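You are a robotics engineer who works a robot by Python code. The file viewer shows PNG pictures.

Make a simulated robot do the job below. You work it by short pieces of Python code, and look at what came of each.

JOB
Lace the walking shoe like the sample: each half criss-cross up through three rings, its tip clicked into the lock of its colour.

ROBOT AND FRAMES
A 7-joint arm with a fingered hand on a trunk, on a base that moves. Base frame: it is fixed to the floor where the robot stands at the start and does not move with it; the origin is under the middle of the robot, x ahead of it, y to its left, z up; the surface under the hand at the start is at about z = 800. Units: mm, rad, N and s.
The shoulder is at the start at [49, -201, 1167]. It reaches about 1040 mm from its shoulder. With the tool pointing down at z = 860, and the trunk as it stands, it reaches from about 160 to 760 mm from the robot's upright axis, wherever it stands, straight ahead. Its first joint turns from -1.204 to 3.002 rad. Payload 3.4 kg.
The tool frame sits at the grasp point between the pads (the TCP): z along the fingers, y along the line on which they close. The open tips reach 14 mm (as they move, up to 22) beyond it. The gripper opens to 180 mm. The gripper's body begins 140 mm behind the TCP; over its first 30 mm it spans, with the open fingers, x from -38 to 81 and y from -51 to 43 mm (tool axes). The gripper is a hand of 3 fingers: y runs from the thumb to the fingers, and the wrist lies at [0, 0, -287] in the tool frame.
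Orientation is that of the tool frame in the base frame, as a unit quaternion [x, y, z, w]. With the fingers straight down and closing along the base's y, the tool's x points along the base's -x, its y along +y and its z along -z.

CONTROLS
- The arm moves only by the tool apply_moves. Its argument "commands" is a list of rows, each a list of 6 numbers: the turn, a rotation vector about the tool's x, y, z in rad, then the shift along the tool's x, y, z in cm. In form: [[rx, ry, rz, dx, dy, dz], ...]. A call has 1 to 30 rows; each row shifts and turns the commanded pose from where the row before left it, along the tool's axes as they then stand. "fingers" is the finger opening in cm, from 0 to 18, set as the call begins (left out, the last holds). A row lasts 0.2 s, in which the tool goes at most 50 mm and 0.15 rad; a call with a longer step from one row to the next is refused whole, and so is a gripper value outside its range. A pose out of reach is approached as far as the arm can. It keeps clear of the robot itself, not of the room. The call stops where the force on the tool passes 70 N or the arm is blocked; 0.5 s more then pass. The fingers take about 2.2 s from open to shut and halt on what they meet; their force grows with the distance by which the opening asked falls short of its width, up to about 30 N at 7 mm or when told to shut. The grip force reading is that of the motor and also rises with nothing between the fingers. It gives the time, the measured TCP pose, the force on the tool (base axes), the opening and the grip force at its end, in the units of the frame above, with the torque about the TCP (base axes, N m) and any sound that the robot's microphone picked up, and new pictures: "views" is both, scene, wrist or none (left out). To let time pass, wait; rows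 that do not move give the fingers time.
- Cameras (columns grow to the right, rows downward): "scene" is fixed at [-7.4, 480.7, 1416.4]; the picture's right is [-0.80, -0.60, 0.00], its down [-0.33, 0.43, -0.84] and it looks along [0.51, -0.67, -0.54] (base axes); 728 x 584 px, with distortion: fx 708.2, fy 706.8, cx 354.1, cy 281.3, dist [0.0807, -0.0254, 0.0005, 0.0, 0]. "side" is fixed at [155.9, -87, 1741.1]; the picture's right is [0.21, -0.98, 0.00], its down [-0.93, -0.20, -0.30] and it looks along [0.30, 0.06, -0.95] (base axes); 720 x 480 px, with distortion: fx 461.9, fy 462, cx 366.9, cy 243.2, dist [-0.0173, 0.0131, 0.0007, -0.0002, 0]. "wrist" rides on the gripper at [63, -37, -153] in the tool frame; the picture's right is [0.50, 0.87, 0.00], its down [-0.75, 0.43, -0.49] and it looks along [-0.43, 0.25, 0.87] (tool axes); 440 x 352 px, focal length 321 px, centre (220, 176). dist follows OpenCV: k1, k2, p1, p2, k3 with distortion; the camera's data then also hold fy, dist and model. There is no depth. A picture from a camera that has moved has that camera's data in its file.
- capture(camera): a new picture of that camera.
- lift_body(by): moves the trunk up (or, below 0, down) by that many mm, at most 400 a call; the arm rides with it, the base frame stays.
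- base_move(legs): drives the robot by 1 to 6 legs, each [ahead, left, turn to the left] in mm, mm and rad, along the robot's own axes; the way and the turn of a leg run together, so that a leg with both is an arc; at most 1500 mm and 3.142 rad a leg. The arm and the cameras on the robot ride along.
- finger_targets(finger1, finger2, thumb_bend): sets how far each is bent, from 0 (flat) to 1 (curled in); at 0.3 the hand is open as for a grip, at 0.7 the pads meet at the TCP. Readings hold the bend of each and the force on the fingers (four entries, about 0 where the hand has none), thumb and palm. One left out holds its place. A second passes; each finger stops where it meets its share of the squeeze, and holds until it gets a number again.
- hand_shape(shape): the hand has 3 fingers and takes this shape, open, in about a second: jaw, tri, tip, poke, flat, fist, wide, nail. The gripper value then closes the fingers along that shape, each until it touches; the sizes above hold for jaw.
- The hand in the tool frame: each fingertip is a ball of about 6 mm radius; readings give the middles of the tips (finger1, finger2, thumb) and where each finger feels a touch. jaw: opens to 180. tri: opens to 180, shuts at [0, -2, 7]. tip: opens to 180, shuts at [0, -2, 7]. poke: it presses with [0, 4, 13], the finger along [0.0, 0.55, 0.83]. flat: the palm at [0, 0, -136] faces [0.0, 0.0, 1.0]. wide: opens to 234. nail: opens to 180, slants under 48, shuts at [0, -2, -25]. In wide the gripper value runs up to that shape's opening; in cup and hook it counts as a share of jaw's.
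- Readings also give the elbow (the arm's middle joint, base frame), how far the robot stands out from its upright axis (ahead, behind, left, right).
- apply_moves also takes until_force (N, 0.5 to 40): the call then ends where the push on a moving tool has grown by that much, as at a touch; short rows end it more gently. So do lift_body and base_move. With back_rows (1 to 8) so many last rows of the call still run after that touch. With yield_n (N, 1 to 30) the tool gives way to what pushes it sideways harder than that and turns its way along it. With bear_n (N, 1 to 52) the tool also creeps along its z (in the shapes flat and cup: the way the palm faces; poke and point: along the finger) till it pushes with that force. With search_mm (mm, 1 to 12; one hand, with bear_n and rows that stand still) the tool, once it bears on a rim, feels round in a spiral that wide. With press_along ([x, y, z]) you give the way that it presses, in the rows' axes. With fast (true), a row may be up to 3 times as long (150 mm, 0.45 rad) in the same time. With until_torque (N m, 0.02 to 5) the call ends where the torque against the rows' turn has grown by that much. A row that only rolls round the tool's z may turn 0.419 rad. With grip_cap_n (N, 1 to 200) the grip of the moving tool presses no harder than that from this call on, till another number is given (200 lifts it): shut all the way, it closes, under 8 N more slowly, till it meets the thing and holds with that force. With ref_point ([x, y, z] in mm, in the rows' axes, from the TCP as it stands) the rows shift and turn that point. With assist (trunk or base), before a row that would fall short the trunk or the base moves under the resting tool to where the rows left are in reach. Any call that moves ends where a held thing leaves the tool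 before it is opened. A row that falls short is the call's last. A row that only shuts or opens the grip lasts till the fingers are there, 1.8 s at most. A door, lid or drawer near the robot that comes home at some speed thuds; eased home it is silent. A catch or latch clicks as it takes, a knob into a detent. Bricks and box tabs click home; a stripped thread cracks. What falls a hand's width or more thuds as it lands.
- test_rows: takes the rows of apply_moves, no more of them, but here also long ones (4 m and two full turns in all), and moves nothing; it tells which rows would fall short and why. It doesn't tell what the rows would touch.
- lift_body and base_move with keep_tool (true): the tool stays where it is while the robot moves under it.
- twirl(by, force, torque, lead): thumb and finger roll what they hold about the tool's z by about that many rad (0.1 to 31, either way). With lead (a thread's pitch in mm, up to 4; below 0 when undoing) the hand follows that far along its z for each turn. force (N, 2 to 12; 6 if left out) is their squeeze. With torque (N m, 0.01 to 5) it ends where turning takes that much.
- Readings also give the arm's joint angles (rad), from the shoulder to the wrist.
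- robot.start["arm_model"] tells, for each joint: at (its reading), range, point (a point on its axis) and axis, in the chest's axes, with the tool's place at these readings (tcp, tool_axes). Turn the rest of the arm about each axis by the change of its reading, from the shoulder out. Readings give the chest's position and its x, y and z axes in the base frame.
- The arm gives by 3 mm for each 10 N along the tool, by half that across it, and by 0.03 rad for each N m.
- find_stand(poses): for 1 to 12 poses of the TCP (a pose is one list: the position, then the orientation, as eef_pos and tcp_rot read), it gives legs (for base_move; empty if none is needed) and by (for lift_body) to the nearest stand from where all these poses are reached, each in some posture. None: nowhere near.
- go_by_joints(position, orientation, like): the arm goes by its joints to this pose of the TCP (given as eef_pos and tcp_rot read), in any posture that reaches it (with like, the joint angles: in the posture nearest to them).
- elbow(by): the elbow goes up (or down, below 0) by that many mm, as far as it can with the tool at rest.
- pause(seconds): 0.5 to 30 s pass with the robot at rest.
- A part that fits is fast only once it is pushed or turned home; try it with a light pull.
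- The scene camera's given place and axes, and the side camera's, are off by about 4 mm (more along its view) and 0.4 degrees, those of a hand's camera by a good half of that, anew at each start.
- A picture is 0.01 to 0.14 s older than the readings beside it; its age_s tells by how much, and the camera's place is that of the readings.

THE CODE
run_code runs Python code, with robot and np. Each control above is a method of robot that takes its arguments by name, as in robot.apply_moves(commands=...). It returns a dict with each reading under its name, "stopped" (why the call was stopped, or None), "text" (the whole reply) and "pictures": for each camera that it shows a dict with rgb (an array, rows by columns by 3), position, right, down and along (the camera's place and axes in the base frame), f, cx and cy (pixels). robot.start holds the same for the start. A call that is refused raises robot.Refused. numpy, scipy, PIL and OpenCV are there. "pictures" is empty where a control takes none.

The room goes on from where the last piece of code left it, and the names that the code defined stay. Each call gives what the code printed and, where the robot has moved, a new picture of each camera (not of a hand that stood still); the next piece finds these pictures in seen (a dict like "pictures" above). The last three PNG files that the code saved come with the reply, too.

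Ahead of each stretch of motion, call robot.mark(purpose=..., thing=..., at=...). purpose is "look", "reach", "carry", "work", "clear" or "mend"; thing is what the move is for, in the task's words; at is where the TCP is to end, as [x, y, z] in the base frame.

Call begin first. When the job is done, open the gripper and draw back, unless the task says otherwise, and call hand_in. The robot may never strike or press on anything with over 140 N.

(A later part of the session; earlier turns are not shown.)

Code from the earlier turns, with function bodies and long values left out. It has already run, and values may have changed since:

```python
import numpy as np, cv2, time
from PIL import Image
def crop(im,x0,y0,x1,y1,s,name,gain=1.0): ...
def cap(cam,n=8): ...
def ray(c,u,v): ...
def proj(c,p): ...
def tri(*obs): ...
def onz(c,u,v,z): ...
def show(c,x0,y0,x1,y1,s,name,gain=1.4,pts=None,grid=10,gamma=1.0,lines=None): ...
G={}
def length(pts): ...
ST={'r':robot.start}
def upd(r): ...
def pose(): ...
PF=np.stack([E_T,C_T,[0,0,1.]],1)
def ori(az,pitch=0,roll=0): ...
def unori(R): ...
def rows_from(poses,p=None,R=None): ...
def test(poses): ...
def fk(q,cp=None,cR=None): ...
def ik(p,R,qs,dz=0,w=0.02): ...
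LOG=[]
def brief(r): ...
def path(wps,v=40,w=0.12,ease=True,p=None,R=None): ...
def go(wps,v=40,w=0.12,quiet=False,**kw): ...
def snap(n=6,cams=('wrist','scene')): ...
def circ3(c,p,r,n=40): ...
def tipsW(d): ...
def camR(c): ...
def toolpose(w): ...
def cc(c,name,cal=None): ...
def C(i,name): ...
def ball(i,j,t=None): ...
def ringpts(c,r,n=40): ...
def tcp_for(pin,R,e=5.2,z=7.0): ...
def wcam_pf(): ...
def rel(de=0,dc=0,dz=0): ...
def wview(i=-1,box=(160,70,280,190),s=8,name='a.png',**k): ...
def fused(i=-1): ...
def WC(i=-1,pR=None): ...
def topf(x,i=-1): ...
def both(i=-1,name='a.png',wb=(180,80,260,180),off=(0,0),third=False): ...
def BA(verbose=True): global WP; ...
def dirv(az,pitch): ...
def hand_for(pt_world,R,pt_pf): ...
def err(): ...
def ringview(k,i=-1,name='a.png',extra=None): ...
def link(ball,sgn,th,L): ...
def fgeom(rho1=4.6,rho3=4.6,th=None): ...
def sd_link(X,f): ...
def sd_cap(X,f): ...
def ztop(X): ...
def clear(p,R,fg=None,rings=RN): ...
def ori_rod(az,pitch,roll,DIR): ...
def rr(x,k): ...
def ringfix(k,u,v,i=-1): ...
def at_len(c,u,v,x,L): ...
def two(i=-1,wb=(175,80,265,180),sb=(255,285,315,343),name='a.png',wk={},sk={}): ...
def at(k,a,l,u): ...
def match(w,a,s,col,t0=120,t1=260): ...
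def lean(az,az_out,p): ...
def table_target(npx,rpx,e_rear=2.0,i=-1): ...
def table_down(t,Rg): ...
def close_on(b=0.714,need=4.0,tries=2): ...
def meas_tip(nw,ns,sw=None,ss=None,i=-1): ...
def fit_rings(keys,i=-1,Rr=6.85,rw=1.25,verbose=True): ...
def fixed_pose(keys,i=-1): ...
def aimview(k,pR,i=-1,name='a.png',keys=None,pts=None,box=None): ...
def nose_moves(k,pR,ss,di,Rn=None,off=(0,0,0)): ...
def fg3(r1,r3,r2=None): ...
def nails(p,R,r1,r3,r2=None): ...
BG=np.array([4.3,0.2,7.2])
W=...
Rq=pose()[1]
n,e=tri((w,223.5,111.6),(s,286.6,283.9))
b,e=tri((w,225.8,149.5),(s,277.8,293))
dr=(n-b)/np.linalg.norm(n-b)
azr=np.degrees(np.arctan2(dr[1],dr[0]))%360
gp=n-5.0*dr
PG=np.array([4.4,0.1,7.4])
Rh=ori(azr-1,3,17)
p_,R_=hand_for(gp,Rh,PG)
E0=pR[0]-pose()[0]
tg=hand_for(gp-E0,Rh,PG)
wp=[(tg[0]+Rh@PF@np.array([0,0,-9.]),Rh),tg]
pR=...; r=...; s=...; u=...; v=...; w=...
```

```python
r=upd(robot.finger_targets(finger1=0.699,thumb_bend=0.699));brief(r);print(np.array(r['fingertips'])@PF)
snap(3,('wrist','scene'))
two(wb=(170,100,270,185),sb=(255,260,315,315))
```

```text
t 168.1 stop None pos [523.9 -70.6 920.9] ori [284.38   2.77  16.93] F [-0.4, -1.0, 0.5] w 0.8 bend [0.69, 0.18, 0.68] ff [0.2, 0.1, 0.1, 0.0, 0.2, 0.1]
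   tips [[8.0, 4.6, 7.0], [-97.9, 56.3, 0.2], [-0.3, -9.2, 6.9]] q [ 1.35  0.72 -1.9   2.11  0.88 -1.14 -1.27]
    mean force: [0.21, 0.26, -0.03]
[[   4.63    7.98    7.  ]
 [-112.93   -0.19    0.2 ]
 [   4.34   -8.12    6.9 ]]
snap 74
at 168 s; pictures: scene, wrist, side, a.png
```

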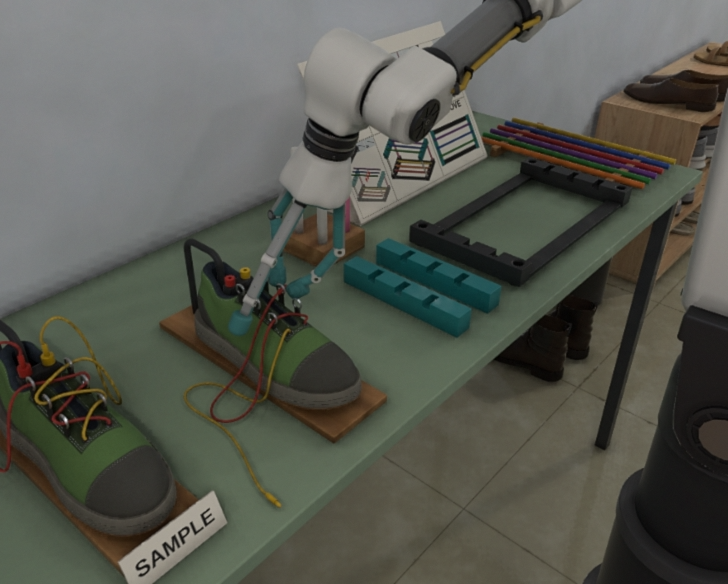

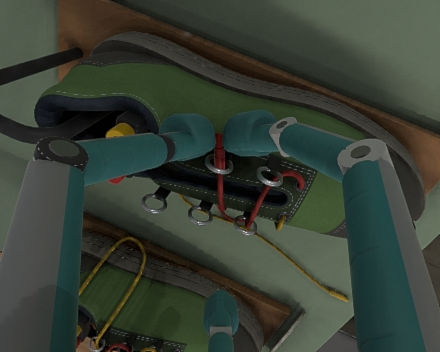

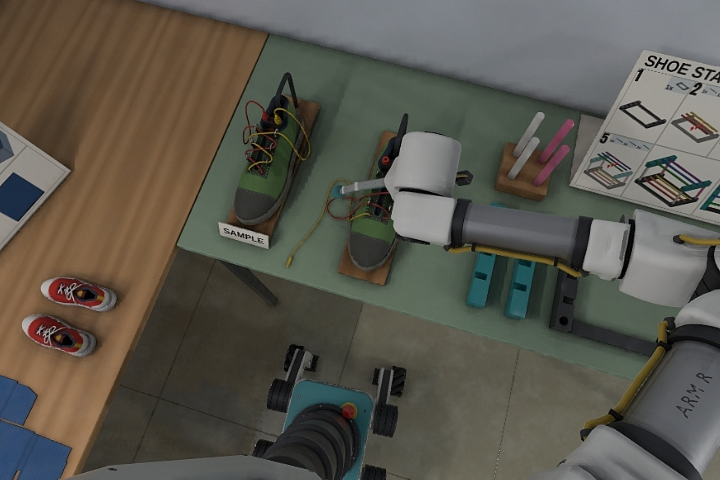

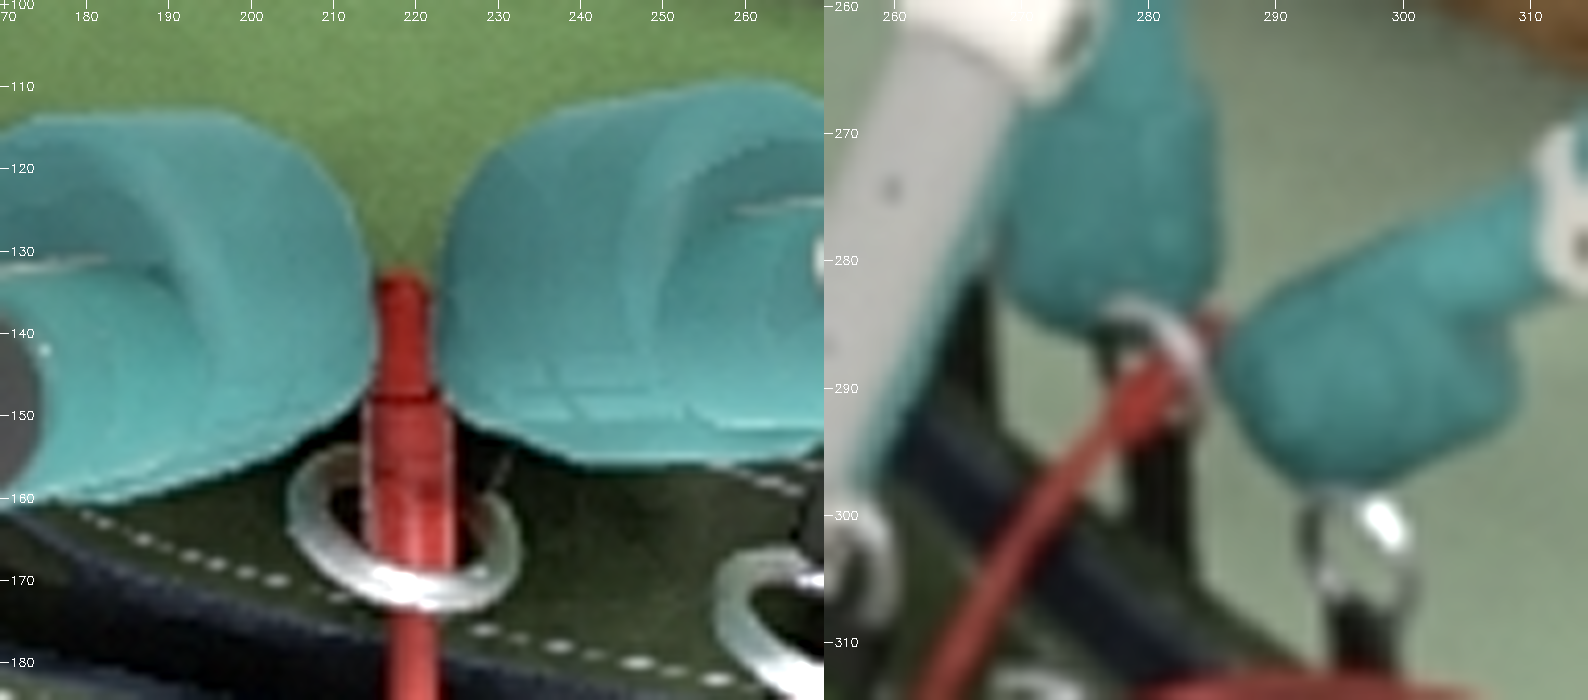

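```python
r=upd(robot.pause(seconds=1.0));brief(r);print(np.array(r['fingertips'])@PF)
snap(3,('wrist','scene'))
two(wb=(170,100,270,185),sb=(255,260,315,315))
```

```text
t 169.1 stop None pos [524.  -70.7 920.9] ori [284.38   2.77  16.93] F [0.3, 0.8, -0.7] w 0.7 bend [0.69, 0.18, 0.68] ff [0.4, 0.0, 0.1, 0.0, 0.4, 0.0]
   tips [[8.0, 4.6, 7.0], [-97.9, 56.3, 0.2], [-0.3, -9.2, 6.9]] q [ 1.35  0.72 -1.9   2.11  0.88 -1.14 -1.27]
    mean force: [0.04, 0.07, -0.19]
[[   4.63    7.98    7.  ]
 [-112.93   -0.19    0.2 ]
 [   4.34   -8.12    6.9 ]]
snap 75
at 169 s; pictures: scene, wrist, side, a.png
```

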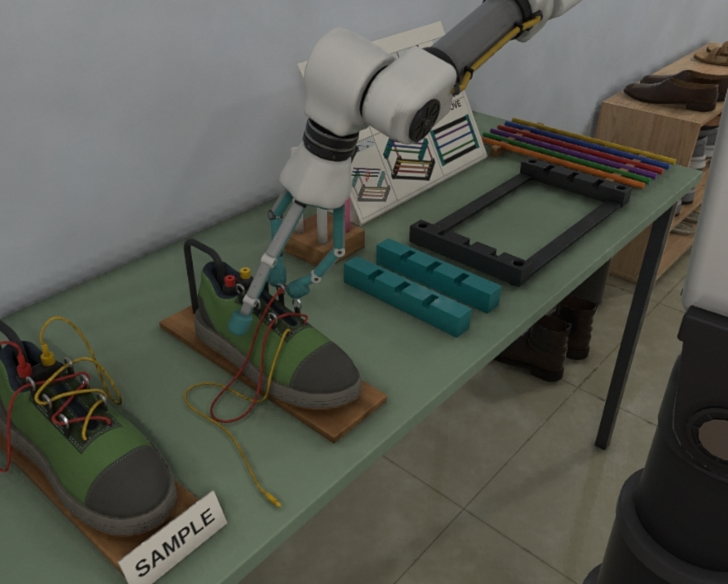

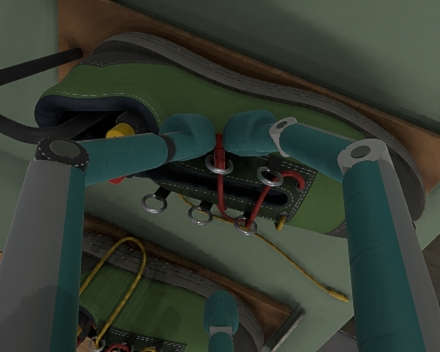

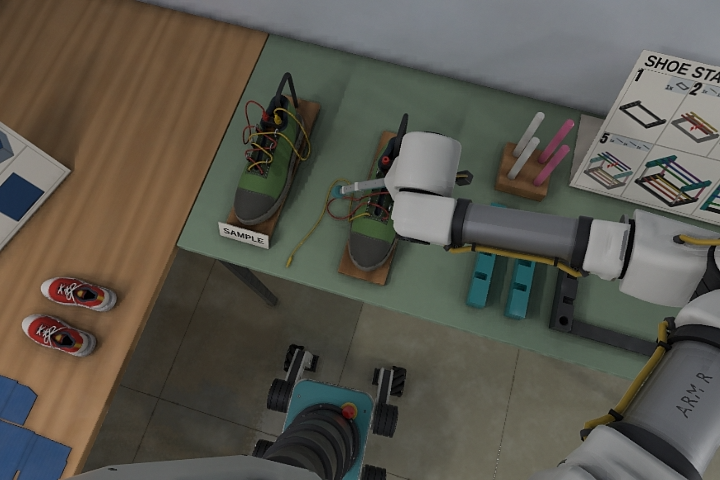

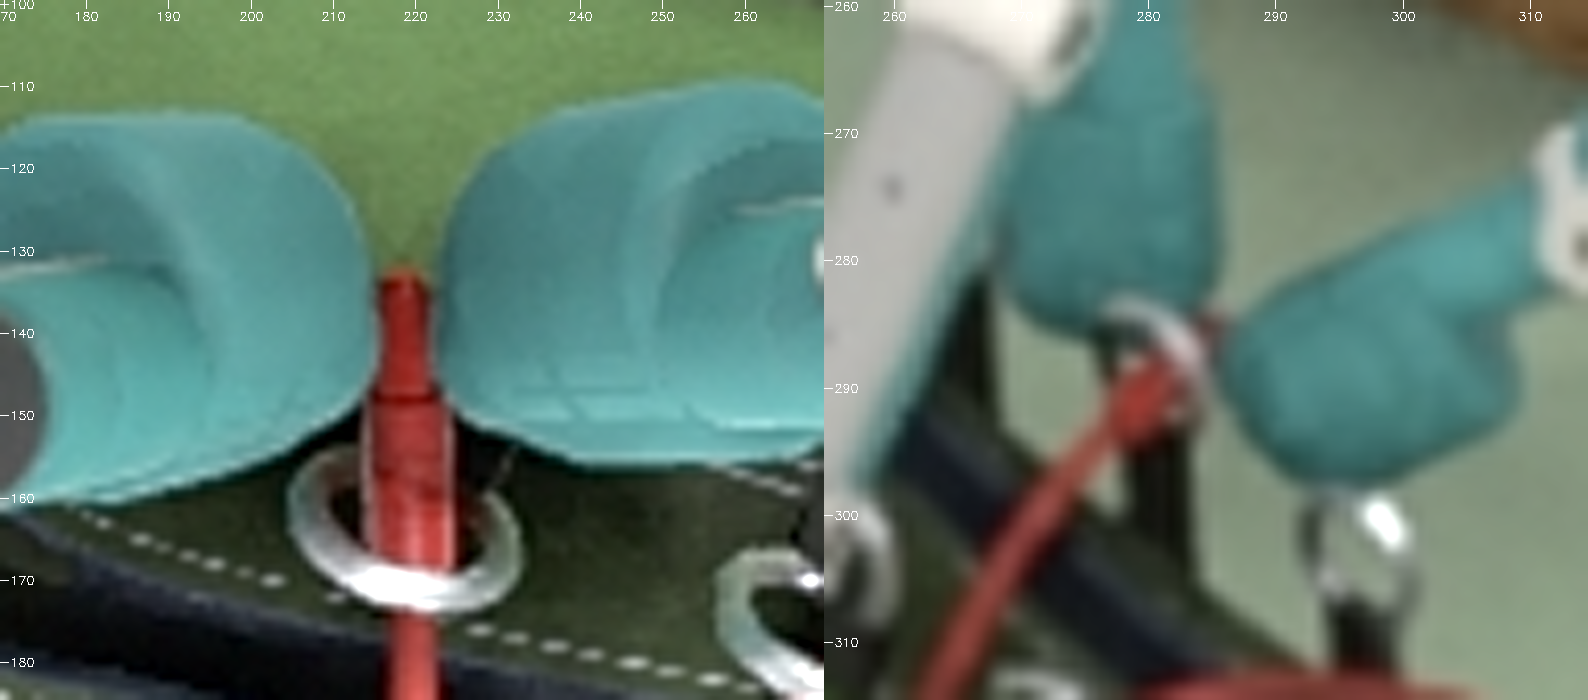

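```python
r=upd(robot.finger_targets(finger1=0.701,thumb_bend=0.701));brief(r);print(np.array(r['fingertips'])@PF, r['gripper_force'])
snap(3,('wrist','scene'))
two(wb=(170,100,270,185),sb=(255,260,315,315))
```

```text
t 170.3 stop None pos [524.  -70.6 920.9] ori [284.38   2.77  16.93] F [0.0, -0.4, 0.6] w 0.0 bend [0.69, 0.18, 0.7] ff [1.6, 0.1, 0.0, 0.0, 1.6, 0.1]
   tips [[6.7, 4.3, 8.2], [-97.9, 56.3, 0.2], [-0.2, -7.7, 7.0]] q [ 1.35  0.72 -1.9   2.11  0.88 -1.14 -1.27]
    mean force: [0.4, 0.0, 0.13] | touch: [[4.3, -0.3, 8.0], -, [2.4, -3.0, 7.3]]
[[   3.65    7.07    8.2 ]
 [-112.93   -0.19    0.2 ]
 [   3.68   -6.77    7.  ]] 1.4
snap 76
at 170 s; pictures: scene, wrist, side, a.png
```

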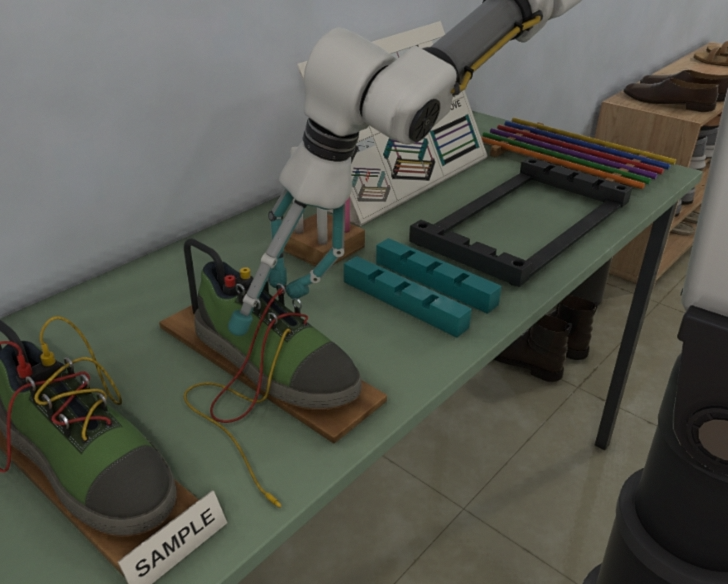

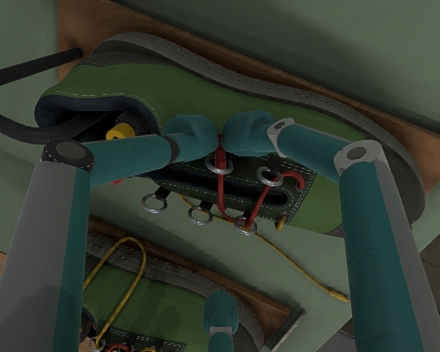

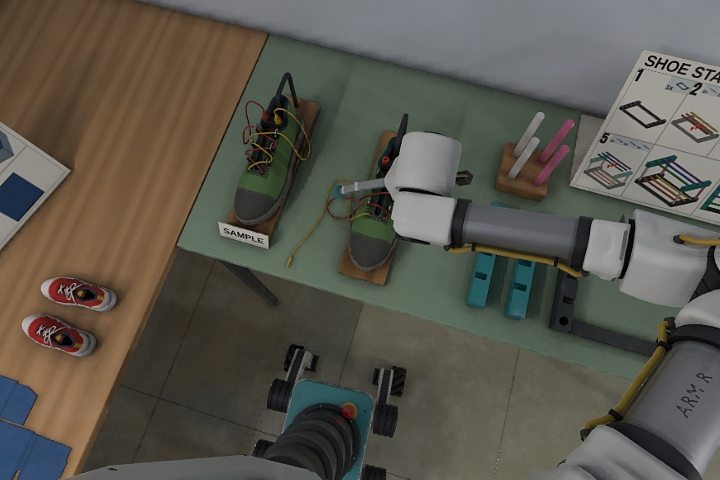

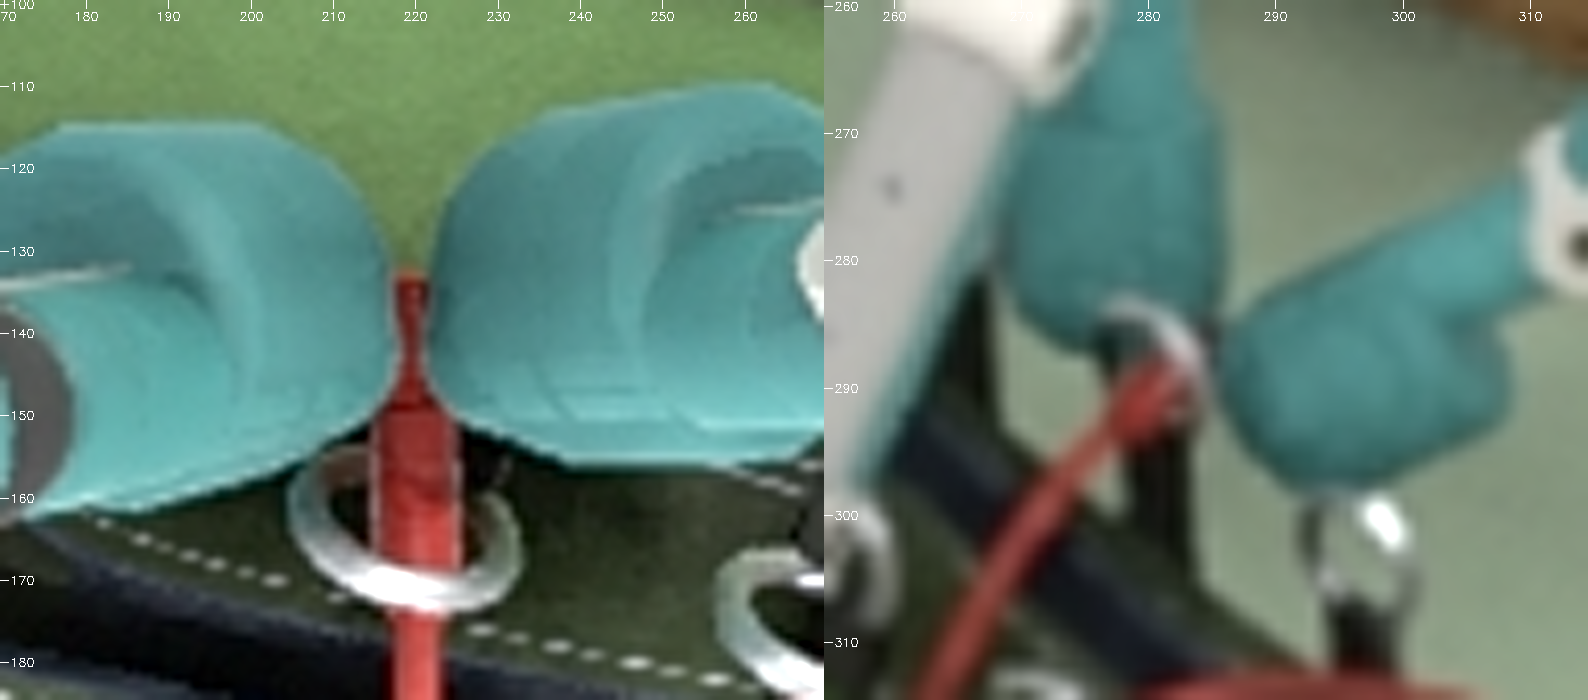

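```python
p,R=pose();Rl=ori(232)
first=[(p+3*dr+[0,0,0.7],R),(p+9*dr+[0,0,1.5],R)]
wp=[(p+22*dr+[0,0,6],ori(283,8,14)),(np.array([520,-135,945.]),ori(268,12,6)),(np.array([470,-195,935.]),ori(245,6,0)),(np.array([440,-205,880.]),ori(234,2,0)),(np.array([432,-205,830.]),Rl)]
poses=first+path(wp,30,0.12,p=first[-1][0],R=R)+[(np.array([431,-206,821.]),Rl),(np.array([430.5,-206.5,817.5]),Rl)]
for p_,R_ in poses:
    f2=p_+R_@PF@np.array([-113,0,0.]);print(np.round(p_),np.round(rr(f2,'R2')),round(float(f2[2]-ztop(f2[None])[0])) if abs(rr(f2,'R2')[1]-21)<50 else '')
robot.mark(purpose='carry',thing='red lace through second right ring',at=[430.5,-206.5,817.5])
r=upd(robot.apply_moves(commands=rows_from(poses)));brief(r)
snap(4,('wrist','scene'))
both()
```

```text
[525. -73. 922.] [-33.  95.  11.] 
[526. -79. 922.] [-31.  90.  12.] 
[528. -86. 924.] [-28.  83.  20.] 
[ 527. -102.  931.] [-19.  69.  33.] 109
[ 524. -119.  938.] [-10.  53.  44.] 73
[ 519. -137.  945.] [-2. 35. 52.] 65
[ 505. -153.  942.] [-2. 18. 47.] 57
[ 491. -170.  939.] [-2. -1. 41.] 58
[ 477. -187.  936.] [ -3. -21.  35.] 80
[ 463. -197.  923.] [ -6. -36.  17.] 
[ 450. -202.  898.] [-10. -46. -11.] 
[ 439. -205.  872.] [-14. -53. -40.] 
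[ 434. -205.  844.] [-17. -55. -70.] 
[ 432. -205.  830.] [-18. -56. -86.] 
[ 431. -206.  821.] [-19. -57. -95.] 
[ 430. -206.  818.] [-19. -57. -98.] 
t 173.9 stop None pos [ 430.8 -205.2  816.9] ori [232.26   0.31  -0.18] F [0.1, 0.7, 0.2] w 0.0 bend [0.69, 0.18, 0.7] ff [1.5, 0.0, 0.0, 0.1, 1.6, 0.1]
   tips [[6.7, 4.3, 8.2], [-97.9, 56.3, 0.2], [-0.2, -7.7, 7.0]] q [ 1.21  0.91 -1.93  2.07  1.02 -1.14 -0.63]
    touch: [[4.1, -0.3, 8.1], -, [1.1, -3.2, 8.4]] | joints allow a turn about the tool's z of: [3.84, -2.618]
snap 77
at 174 s; pictures: scene, wrist, side, a.png
```

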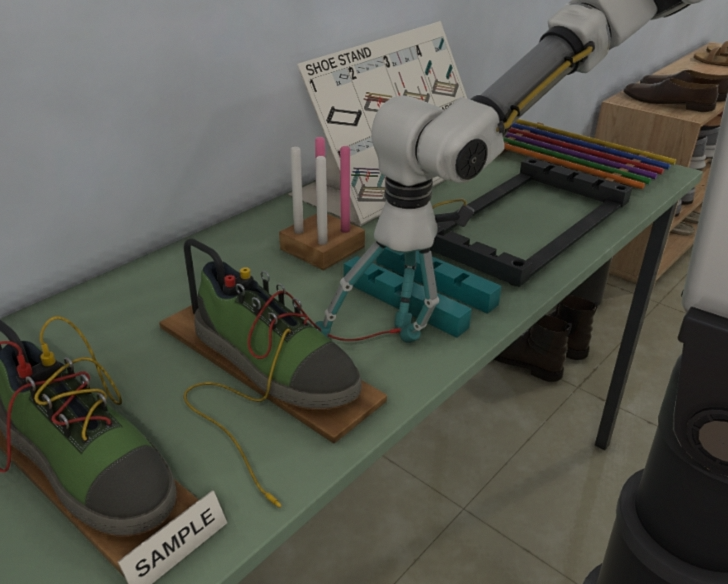

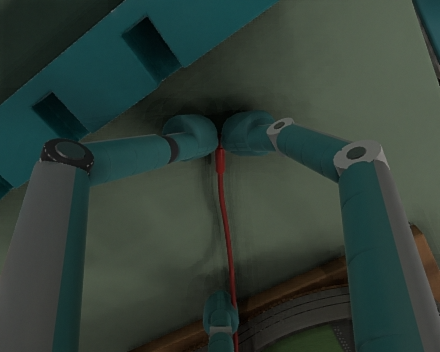

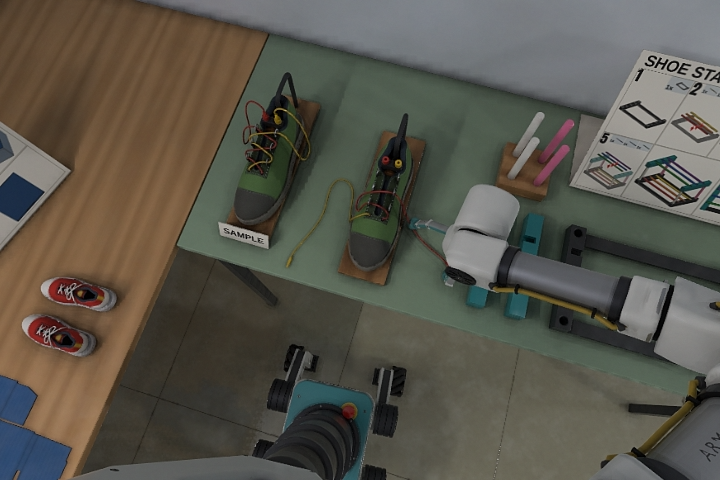

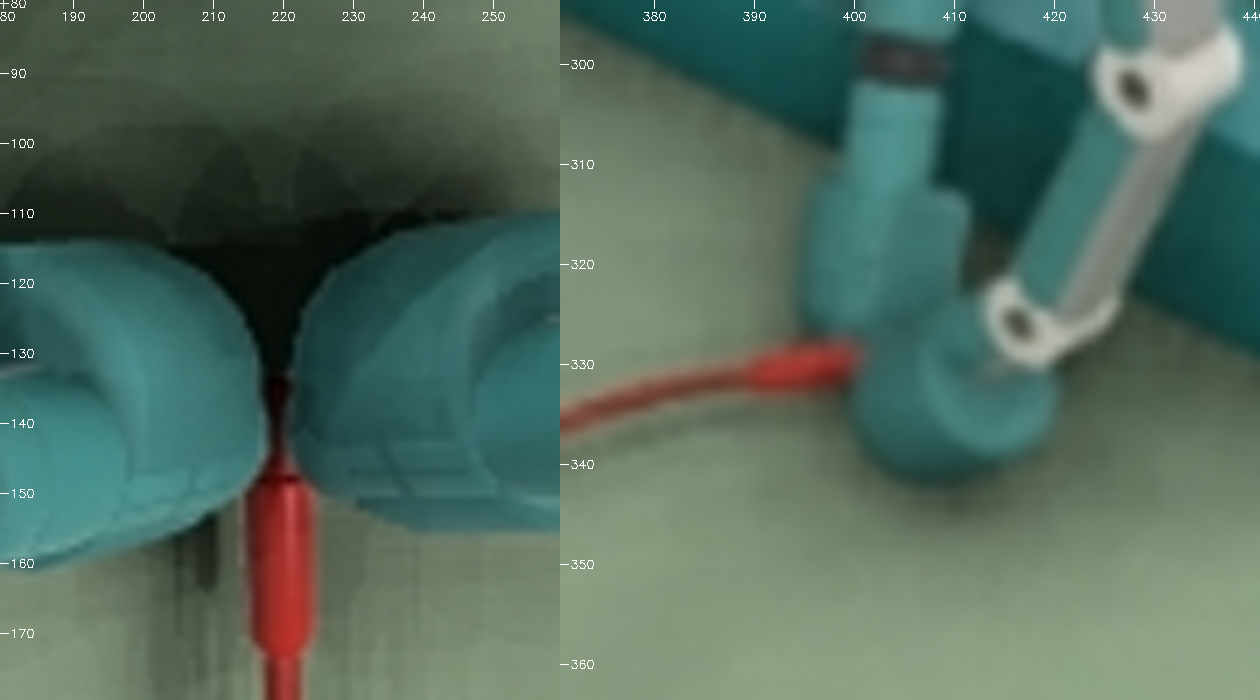

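```python
ims=[]
for i in (4,5,7,15):
    if 'wrist' not in LOG[i]: continue
    w_=WC(i);a_=show(w_,190,85,250,185,6,None,2.1,gamma=0.85)
    if 'scene' in LOG[i]:
        s_=C(i,'scene');u,v=proj(s_,fused(i)[0]+fused(i)[1]@PF@np.array([4,0,12.]));u=int(u);v=int(v)
        b_=show(s_,u-30,v-30,u+30,v+30,6,None,2.0,gamma=0.85)
    else: b_=np.zeros((360,360,3),np.uint8)
    ims.append(np.vstack([a_,b_]))
Image.fromarray(np.hstack(ims)).save('a.png')
s=C(-1,'scene');show(s,215,255,345,385,8,'b.png',1.7,gamma=0.9)
```

```text
at 174 s; pictures: a.png, b.png
```

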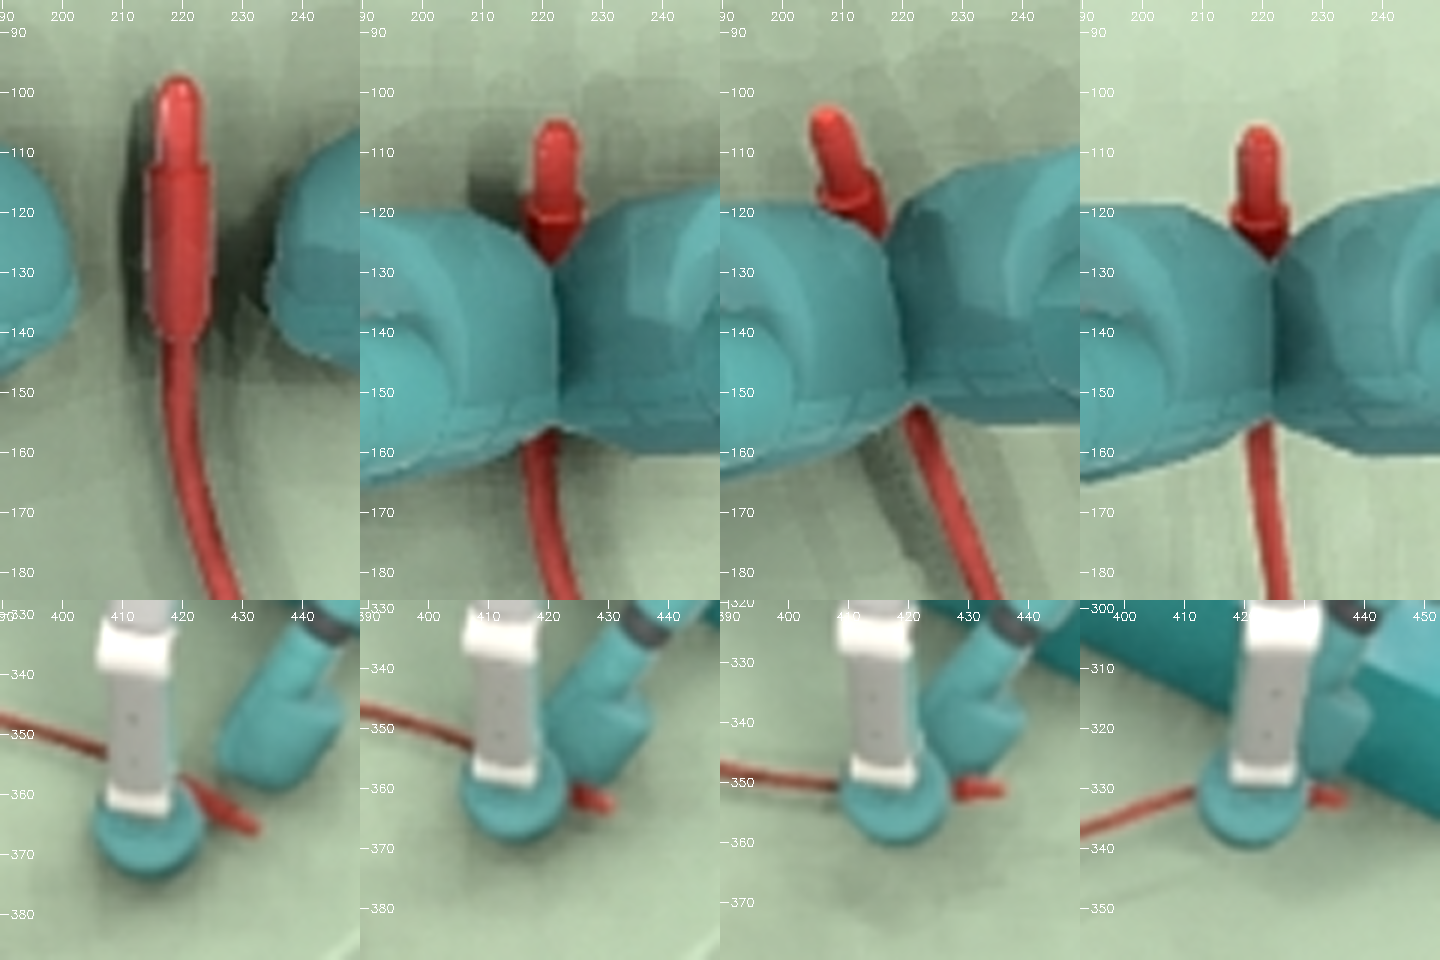

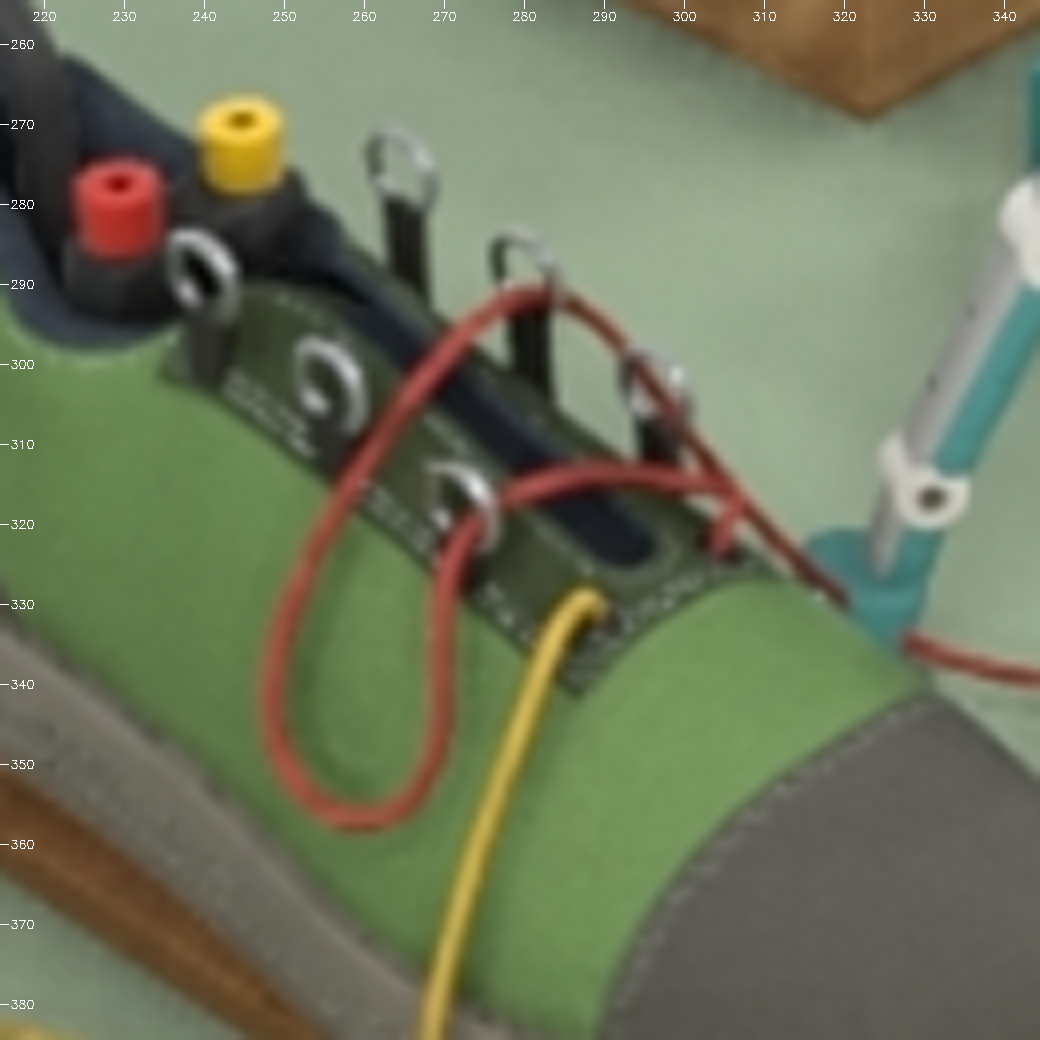

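```python
robot.mark(purpose='reach',thing='red tip by its sleeve',at=[443.,-190.,815.])
r=upd(robot.finger_targets(finger1=0.665,thumb_bend=0.665));brief(r)
snap(6,('wrist',))
wview(box=(180,100,260,200),s=9)
```

```text
t 175.6 stop None pos [ 431.  -205.1  817. ] ori [232.26   0.31  -0.18] F [0.1, 0.3, -0.6] w 8.0 bend [0.66, 0.18, 0.68] ff [0.0, 0.1, 0.0, 0.0, 0.1, 0.0]
   tips [[12.7, 7.3, 7.6], [-97.9, 56.3, 0.2], [0.4, -12.3, 7.0]] q [ 1.21  0.91 -1.93  2.07  1.02 -1.14 -0.63]
    mean force: [0.21, -0.06, -0.03]
snap 78
at 176 s; pictures: scene, wrist, side, a.png
```

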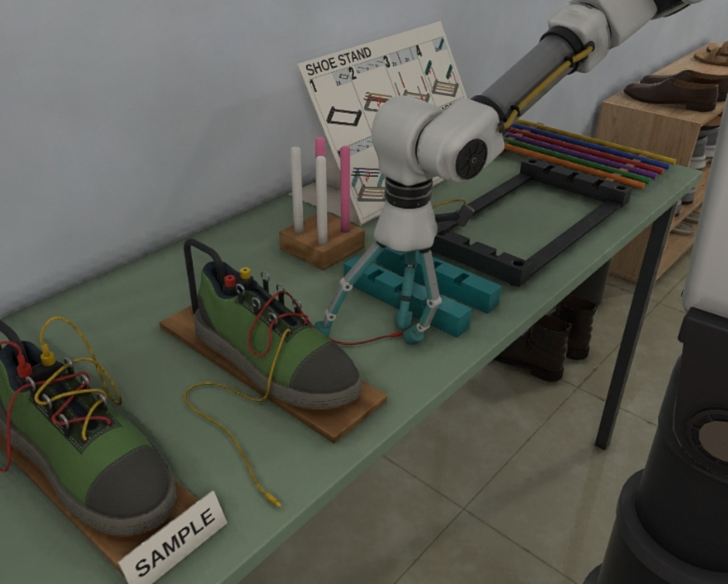

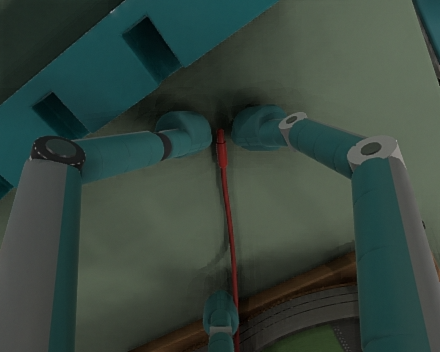

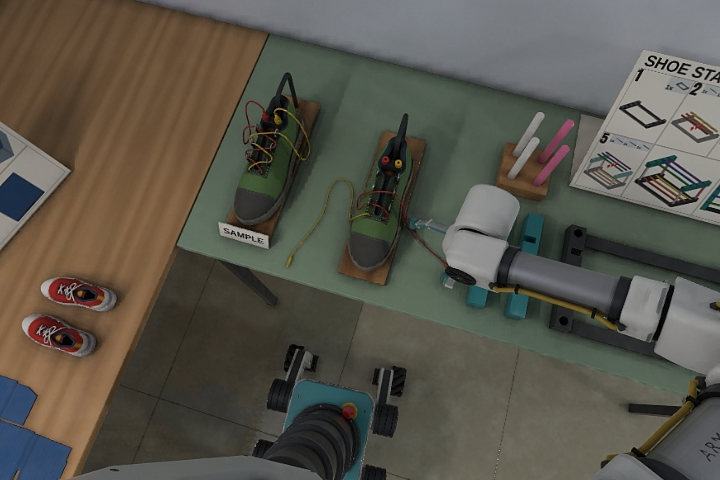

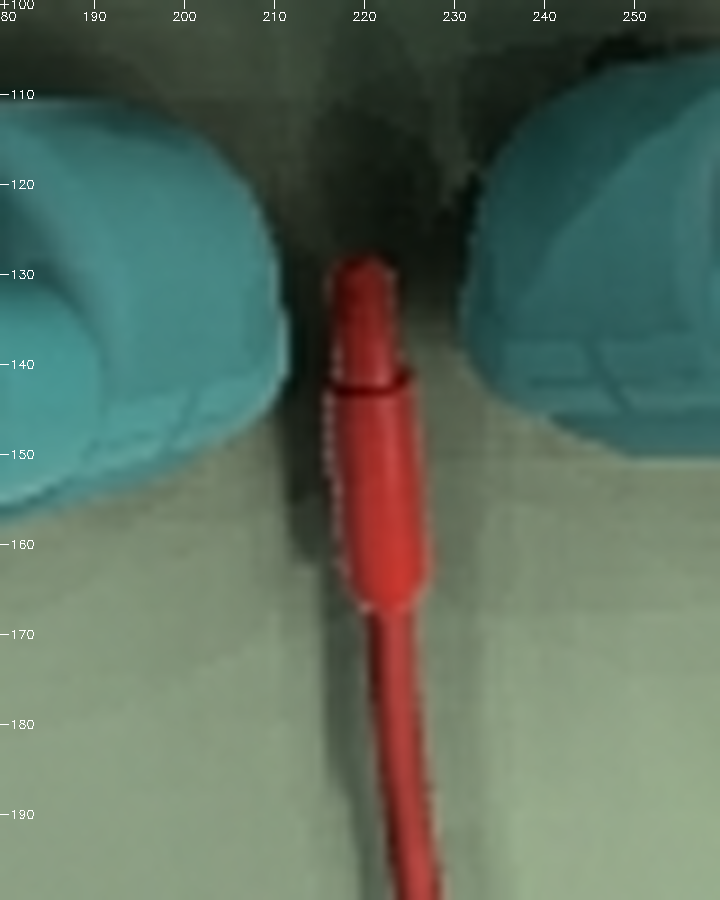

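```python
t,Rg=table_target((219.6,128.2),(222.8,167.3))
p,R=pose()
poses=path([(t+[0,0,2.6],Rg)],7,0.05)+[(t+[0,0,z],Rg) for z in (1.3,0.3,-0.7,-1.7,-2.7)]
r=upd(robot.apply_moves(commands=rows_from(poses),until_force=2.2,grip_cap_n=12));brief(r)
snap(6,('wrist',))
wview(box=(180,85,260,185),s=9,pts=np.array([[219.2,97.5],[219.2,141.5]]))
```

```text
tip length 24.8 az 236.5 tcp [ 439.75 -190.45  815.2 ]
t 177.7 stop stopped in row 8: the force on the tool changed by as much as was asked; the commanded pose now lies on the row's line, as far along as the tool got pos [ 440.5 -191.1  817.3] ori [236.24  -0.16   0.01] F [0.5, 0.4, 0.8] w 12.0 bend [0.66, 0.19, 0.65] ff [0.1, 0.0, 0.0, 0.0, 0.0, 0.0]
   tips [[12.9, 8.1, 6.6], [-98.3, 56.5, -0.4], [0.2, -16.0, 7.1]] q [ 1.22  0.86 -1.93  2.04  1.04 -1.15 -0.69]
    joints allow a turn about the tool's z of: [5.061, -2.443] | stopped in row 8: the force on the tool changed by as much as was asked; the commanded pose now lies on the row's line, as far along as the tool got
snap 79
at 178 s; pictures: scene, wrist, side, a.png
```

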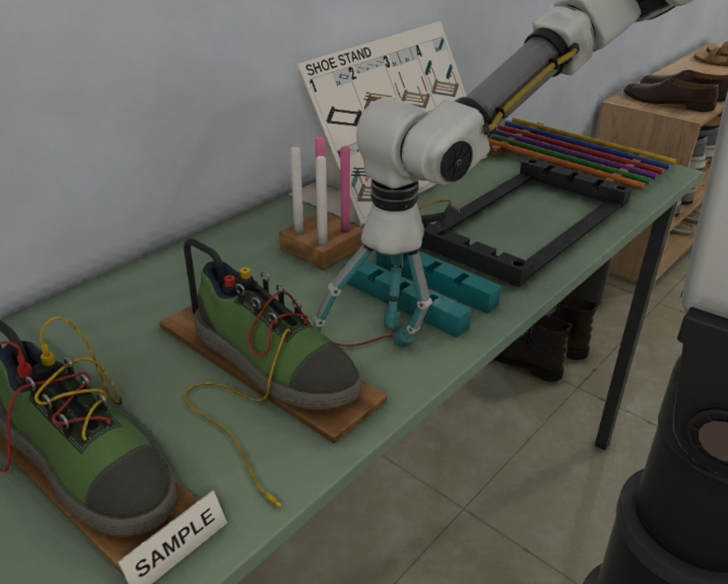

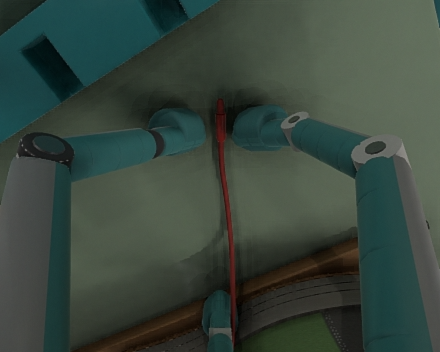

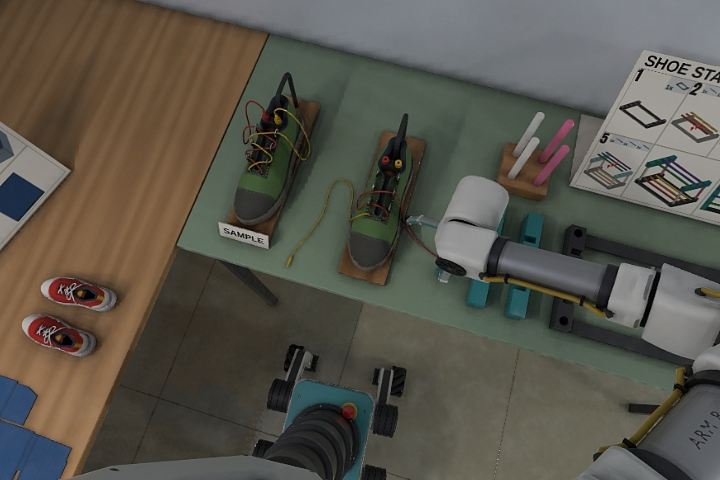

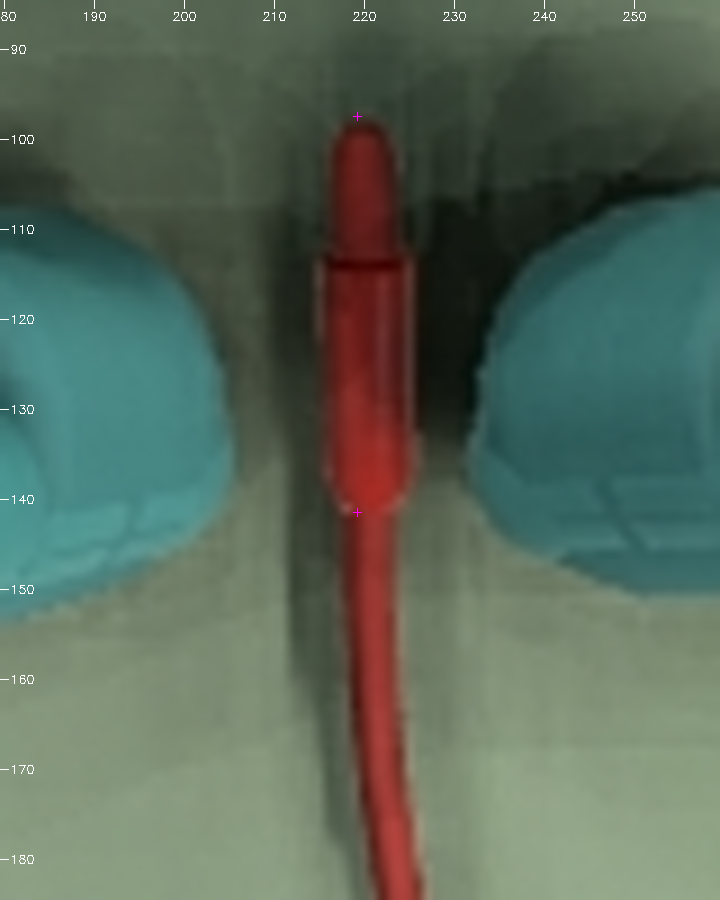

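```python
print(fused()[0],t)
r=upd(robot.finger_targets(finger2=0.23));print(np.array(r['fingertips'])@PF,r['finger forces'])
p,R=pose()
tt=np.array([p[0],p[1],815.6])+Rg@PF@np.array([0,0.3,0])
poses=[(tt+[0,0,z],Rg) for z in (0.8,0,-0.8,-1.6,-2.4,-3.2)]
r=upd(robot.apply_moves(commands=rows_from(poses),until_force=2.2));brief(r)
snap(6,('wrist',));print(fused()[0])
wview(box=(180,85,260,185),s=9,pts=np.array([[219.2,97.5],[219.2,141.5]]))
```

```text
[ 439.66 -191.82  816.92] [ 440.18 -189.8   815.17]
[[   7.12   13.46    6.6 ]
 [-107.83   -0.83    3.  ]
 [   7.75  -13.42    7.5 ]] [0.0, 0.0, 0.0, 0.0, 0.0, 0.0]
t 180.7 stop stopped in row 6: the force on the tool changed by as much as was asked; the commanded pose now lies on the row's line, as far along as the tool got pos [ 439.2 -191.6  815.7] ori [236.24   0.25   0.07] F [1.0, -0.2, 3.1] w 11.6 bend [0.66, 0.23, 0.66] ff [2.9, 0.0, 0.0, 0.0, 0.1, 0.0]
   tips [[13.4, 8.1, 7.8], [-93.8, 53.2, 3.0], [-0.1, -14.6, 7.1]] q [ 1.21  0.86 -1.93  2.04  1.03 -1.15 -0.69]
    touch: [[12.6, 7.0, 14.5], -, -] | joints allow a turn about the tool's z of: [5.061, -2.443] | stopped in row 6: the force on the tool changed by as much as was asked; the commanded pose now lies on the row's line, as far along as the tool got
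snap 80
[ 438.95 -190.62  815.2 ]
at 181 s; pictures: scene, wrist, side, a.png
```

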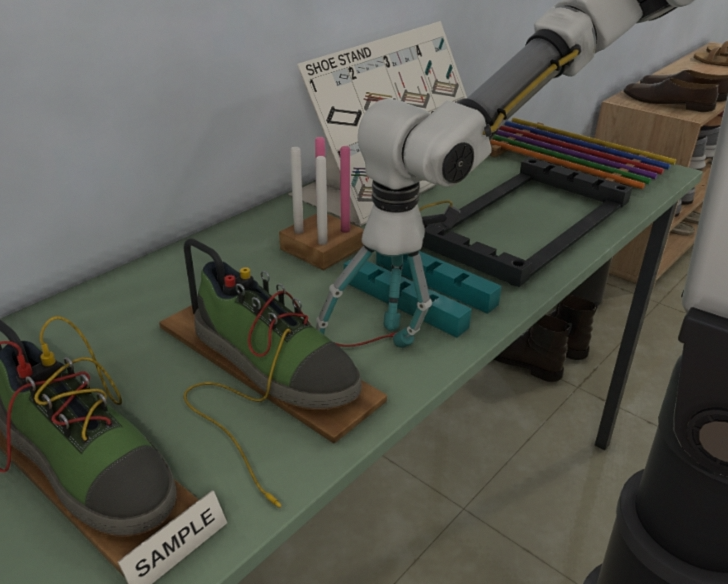

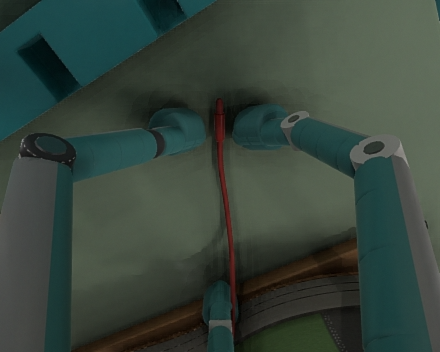

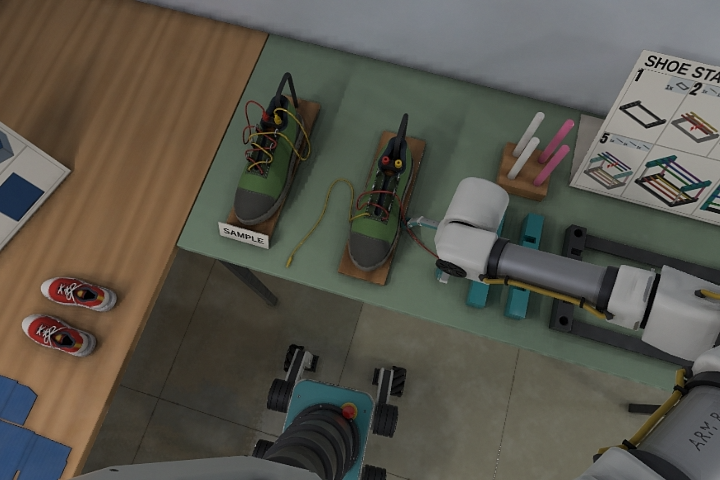

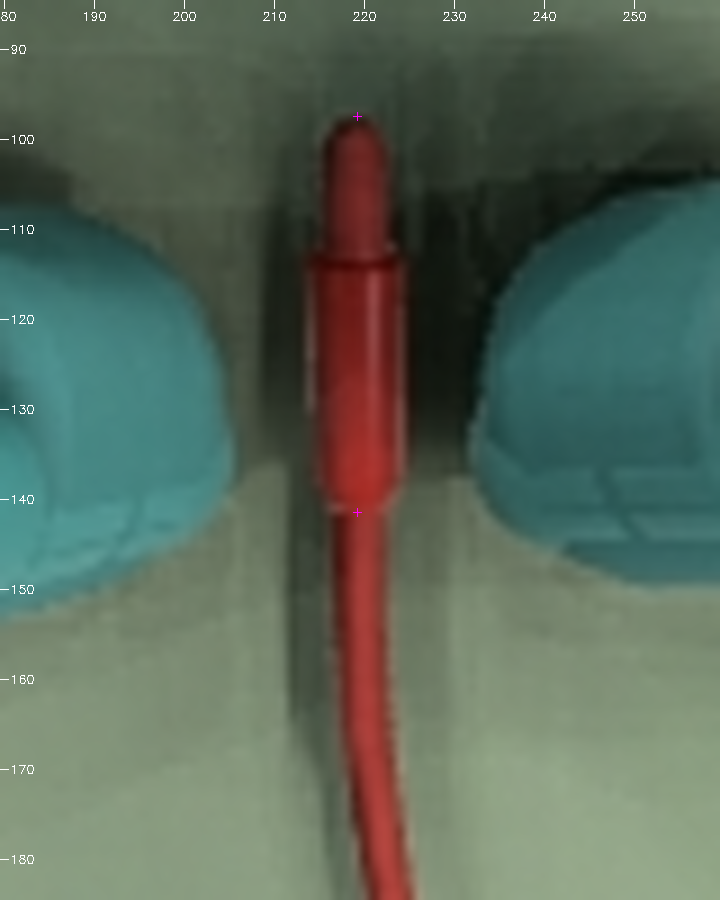

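```python
r=close_on(0.714,need=5.0,tries=3)
snap(4,('wrist','scene'))
both()
```

```text
t 182.0 stop None pos [ 438.1 -190.7  814.8] ori [236.24   0.25   0.07] F [-0.3, 0.0, 1.7] w 0.1 bend [0.7, 0.23, 0.72] ff [2.2, 0.1, 0.0, 0.1, 1.9, 0.0]
   tips [[5.0, 3.9, 5.3], [-93.8, 53.2, 3.0], [0.0, -2.7, 5.9]] q [ 1.21  0.86 -1.93  2.04  1.03 -1.15 -0.69]
    mean force: [-0.26, 0.14, 1.6] | touch: [[4.0, 1.5, 9.9], -, [2.9, -1.8, 9.3]]
t 182.9 stop None pos [ 438.9 -191.1  815.1] ori [236.24   0.17   0.16] F [0.6, -0.2, 2.4] w 0.1 bend [0.71, 0.23, 0.69] ff [4.8, 0.1, 0.1, 0.0, 6.2, 0.0]
   tips [[3.2, 1.9, 6.1], [-93.8, 53.2, 3.0], [-0.4, -8.9, 9.0]] q [ 1.21  0.86 -1.93  2.04  1.03 -1.15 -0.69]
    mean force: [-0.76, 0.42, 2.06] | touch: [[4.2, -1.9, 12.1], -, [1.9, -7.5, 11.1]]
[[   1.82    3.25    6.1 ]
 [-107.83   -0.83    3.  ]
 [   4.1    -7.91    9.  ]]
snap 81
at 183 s; pictures: scene, wrist, side, a.png
```

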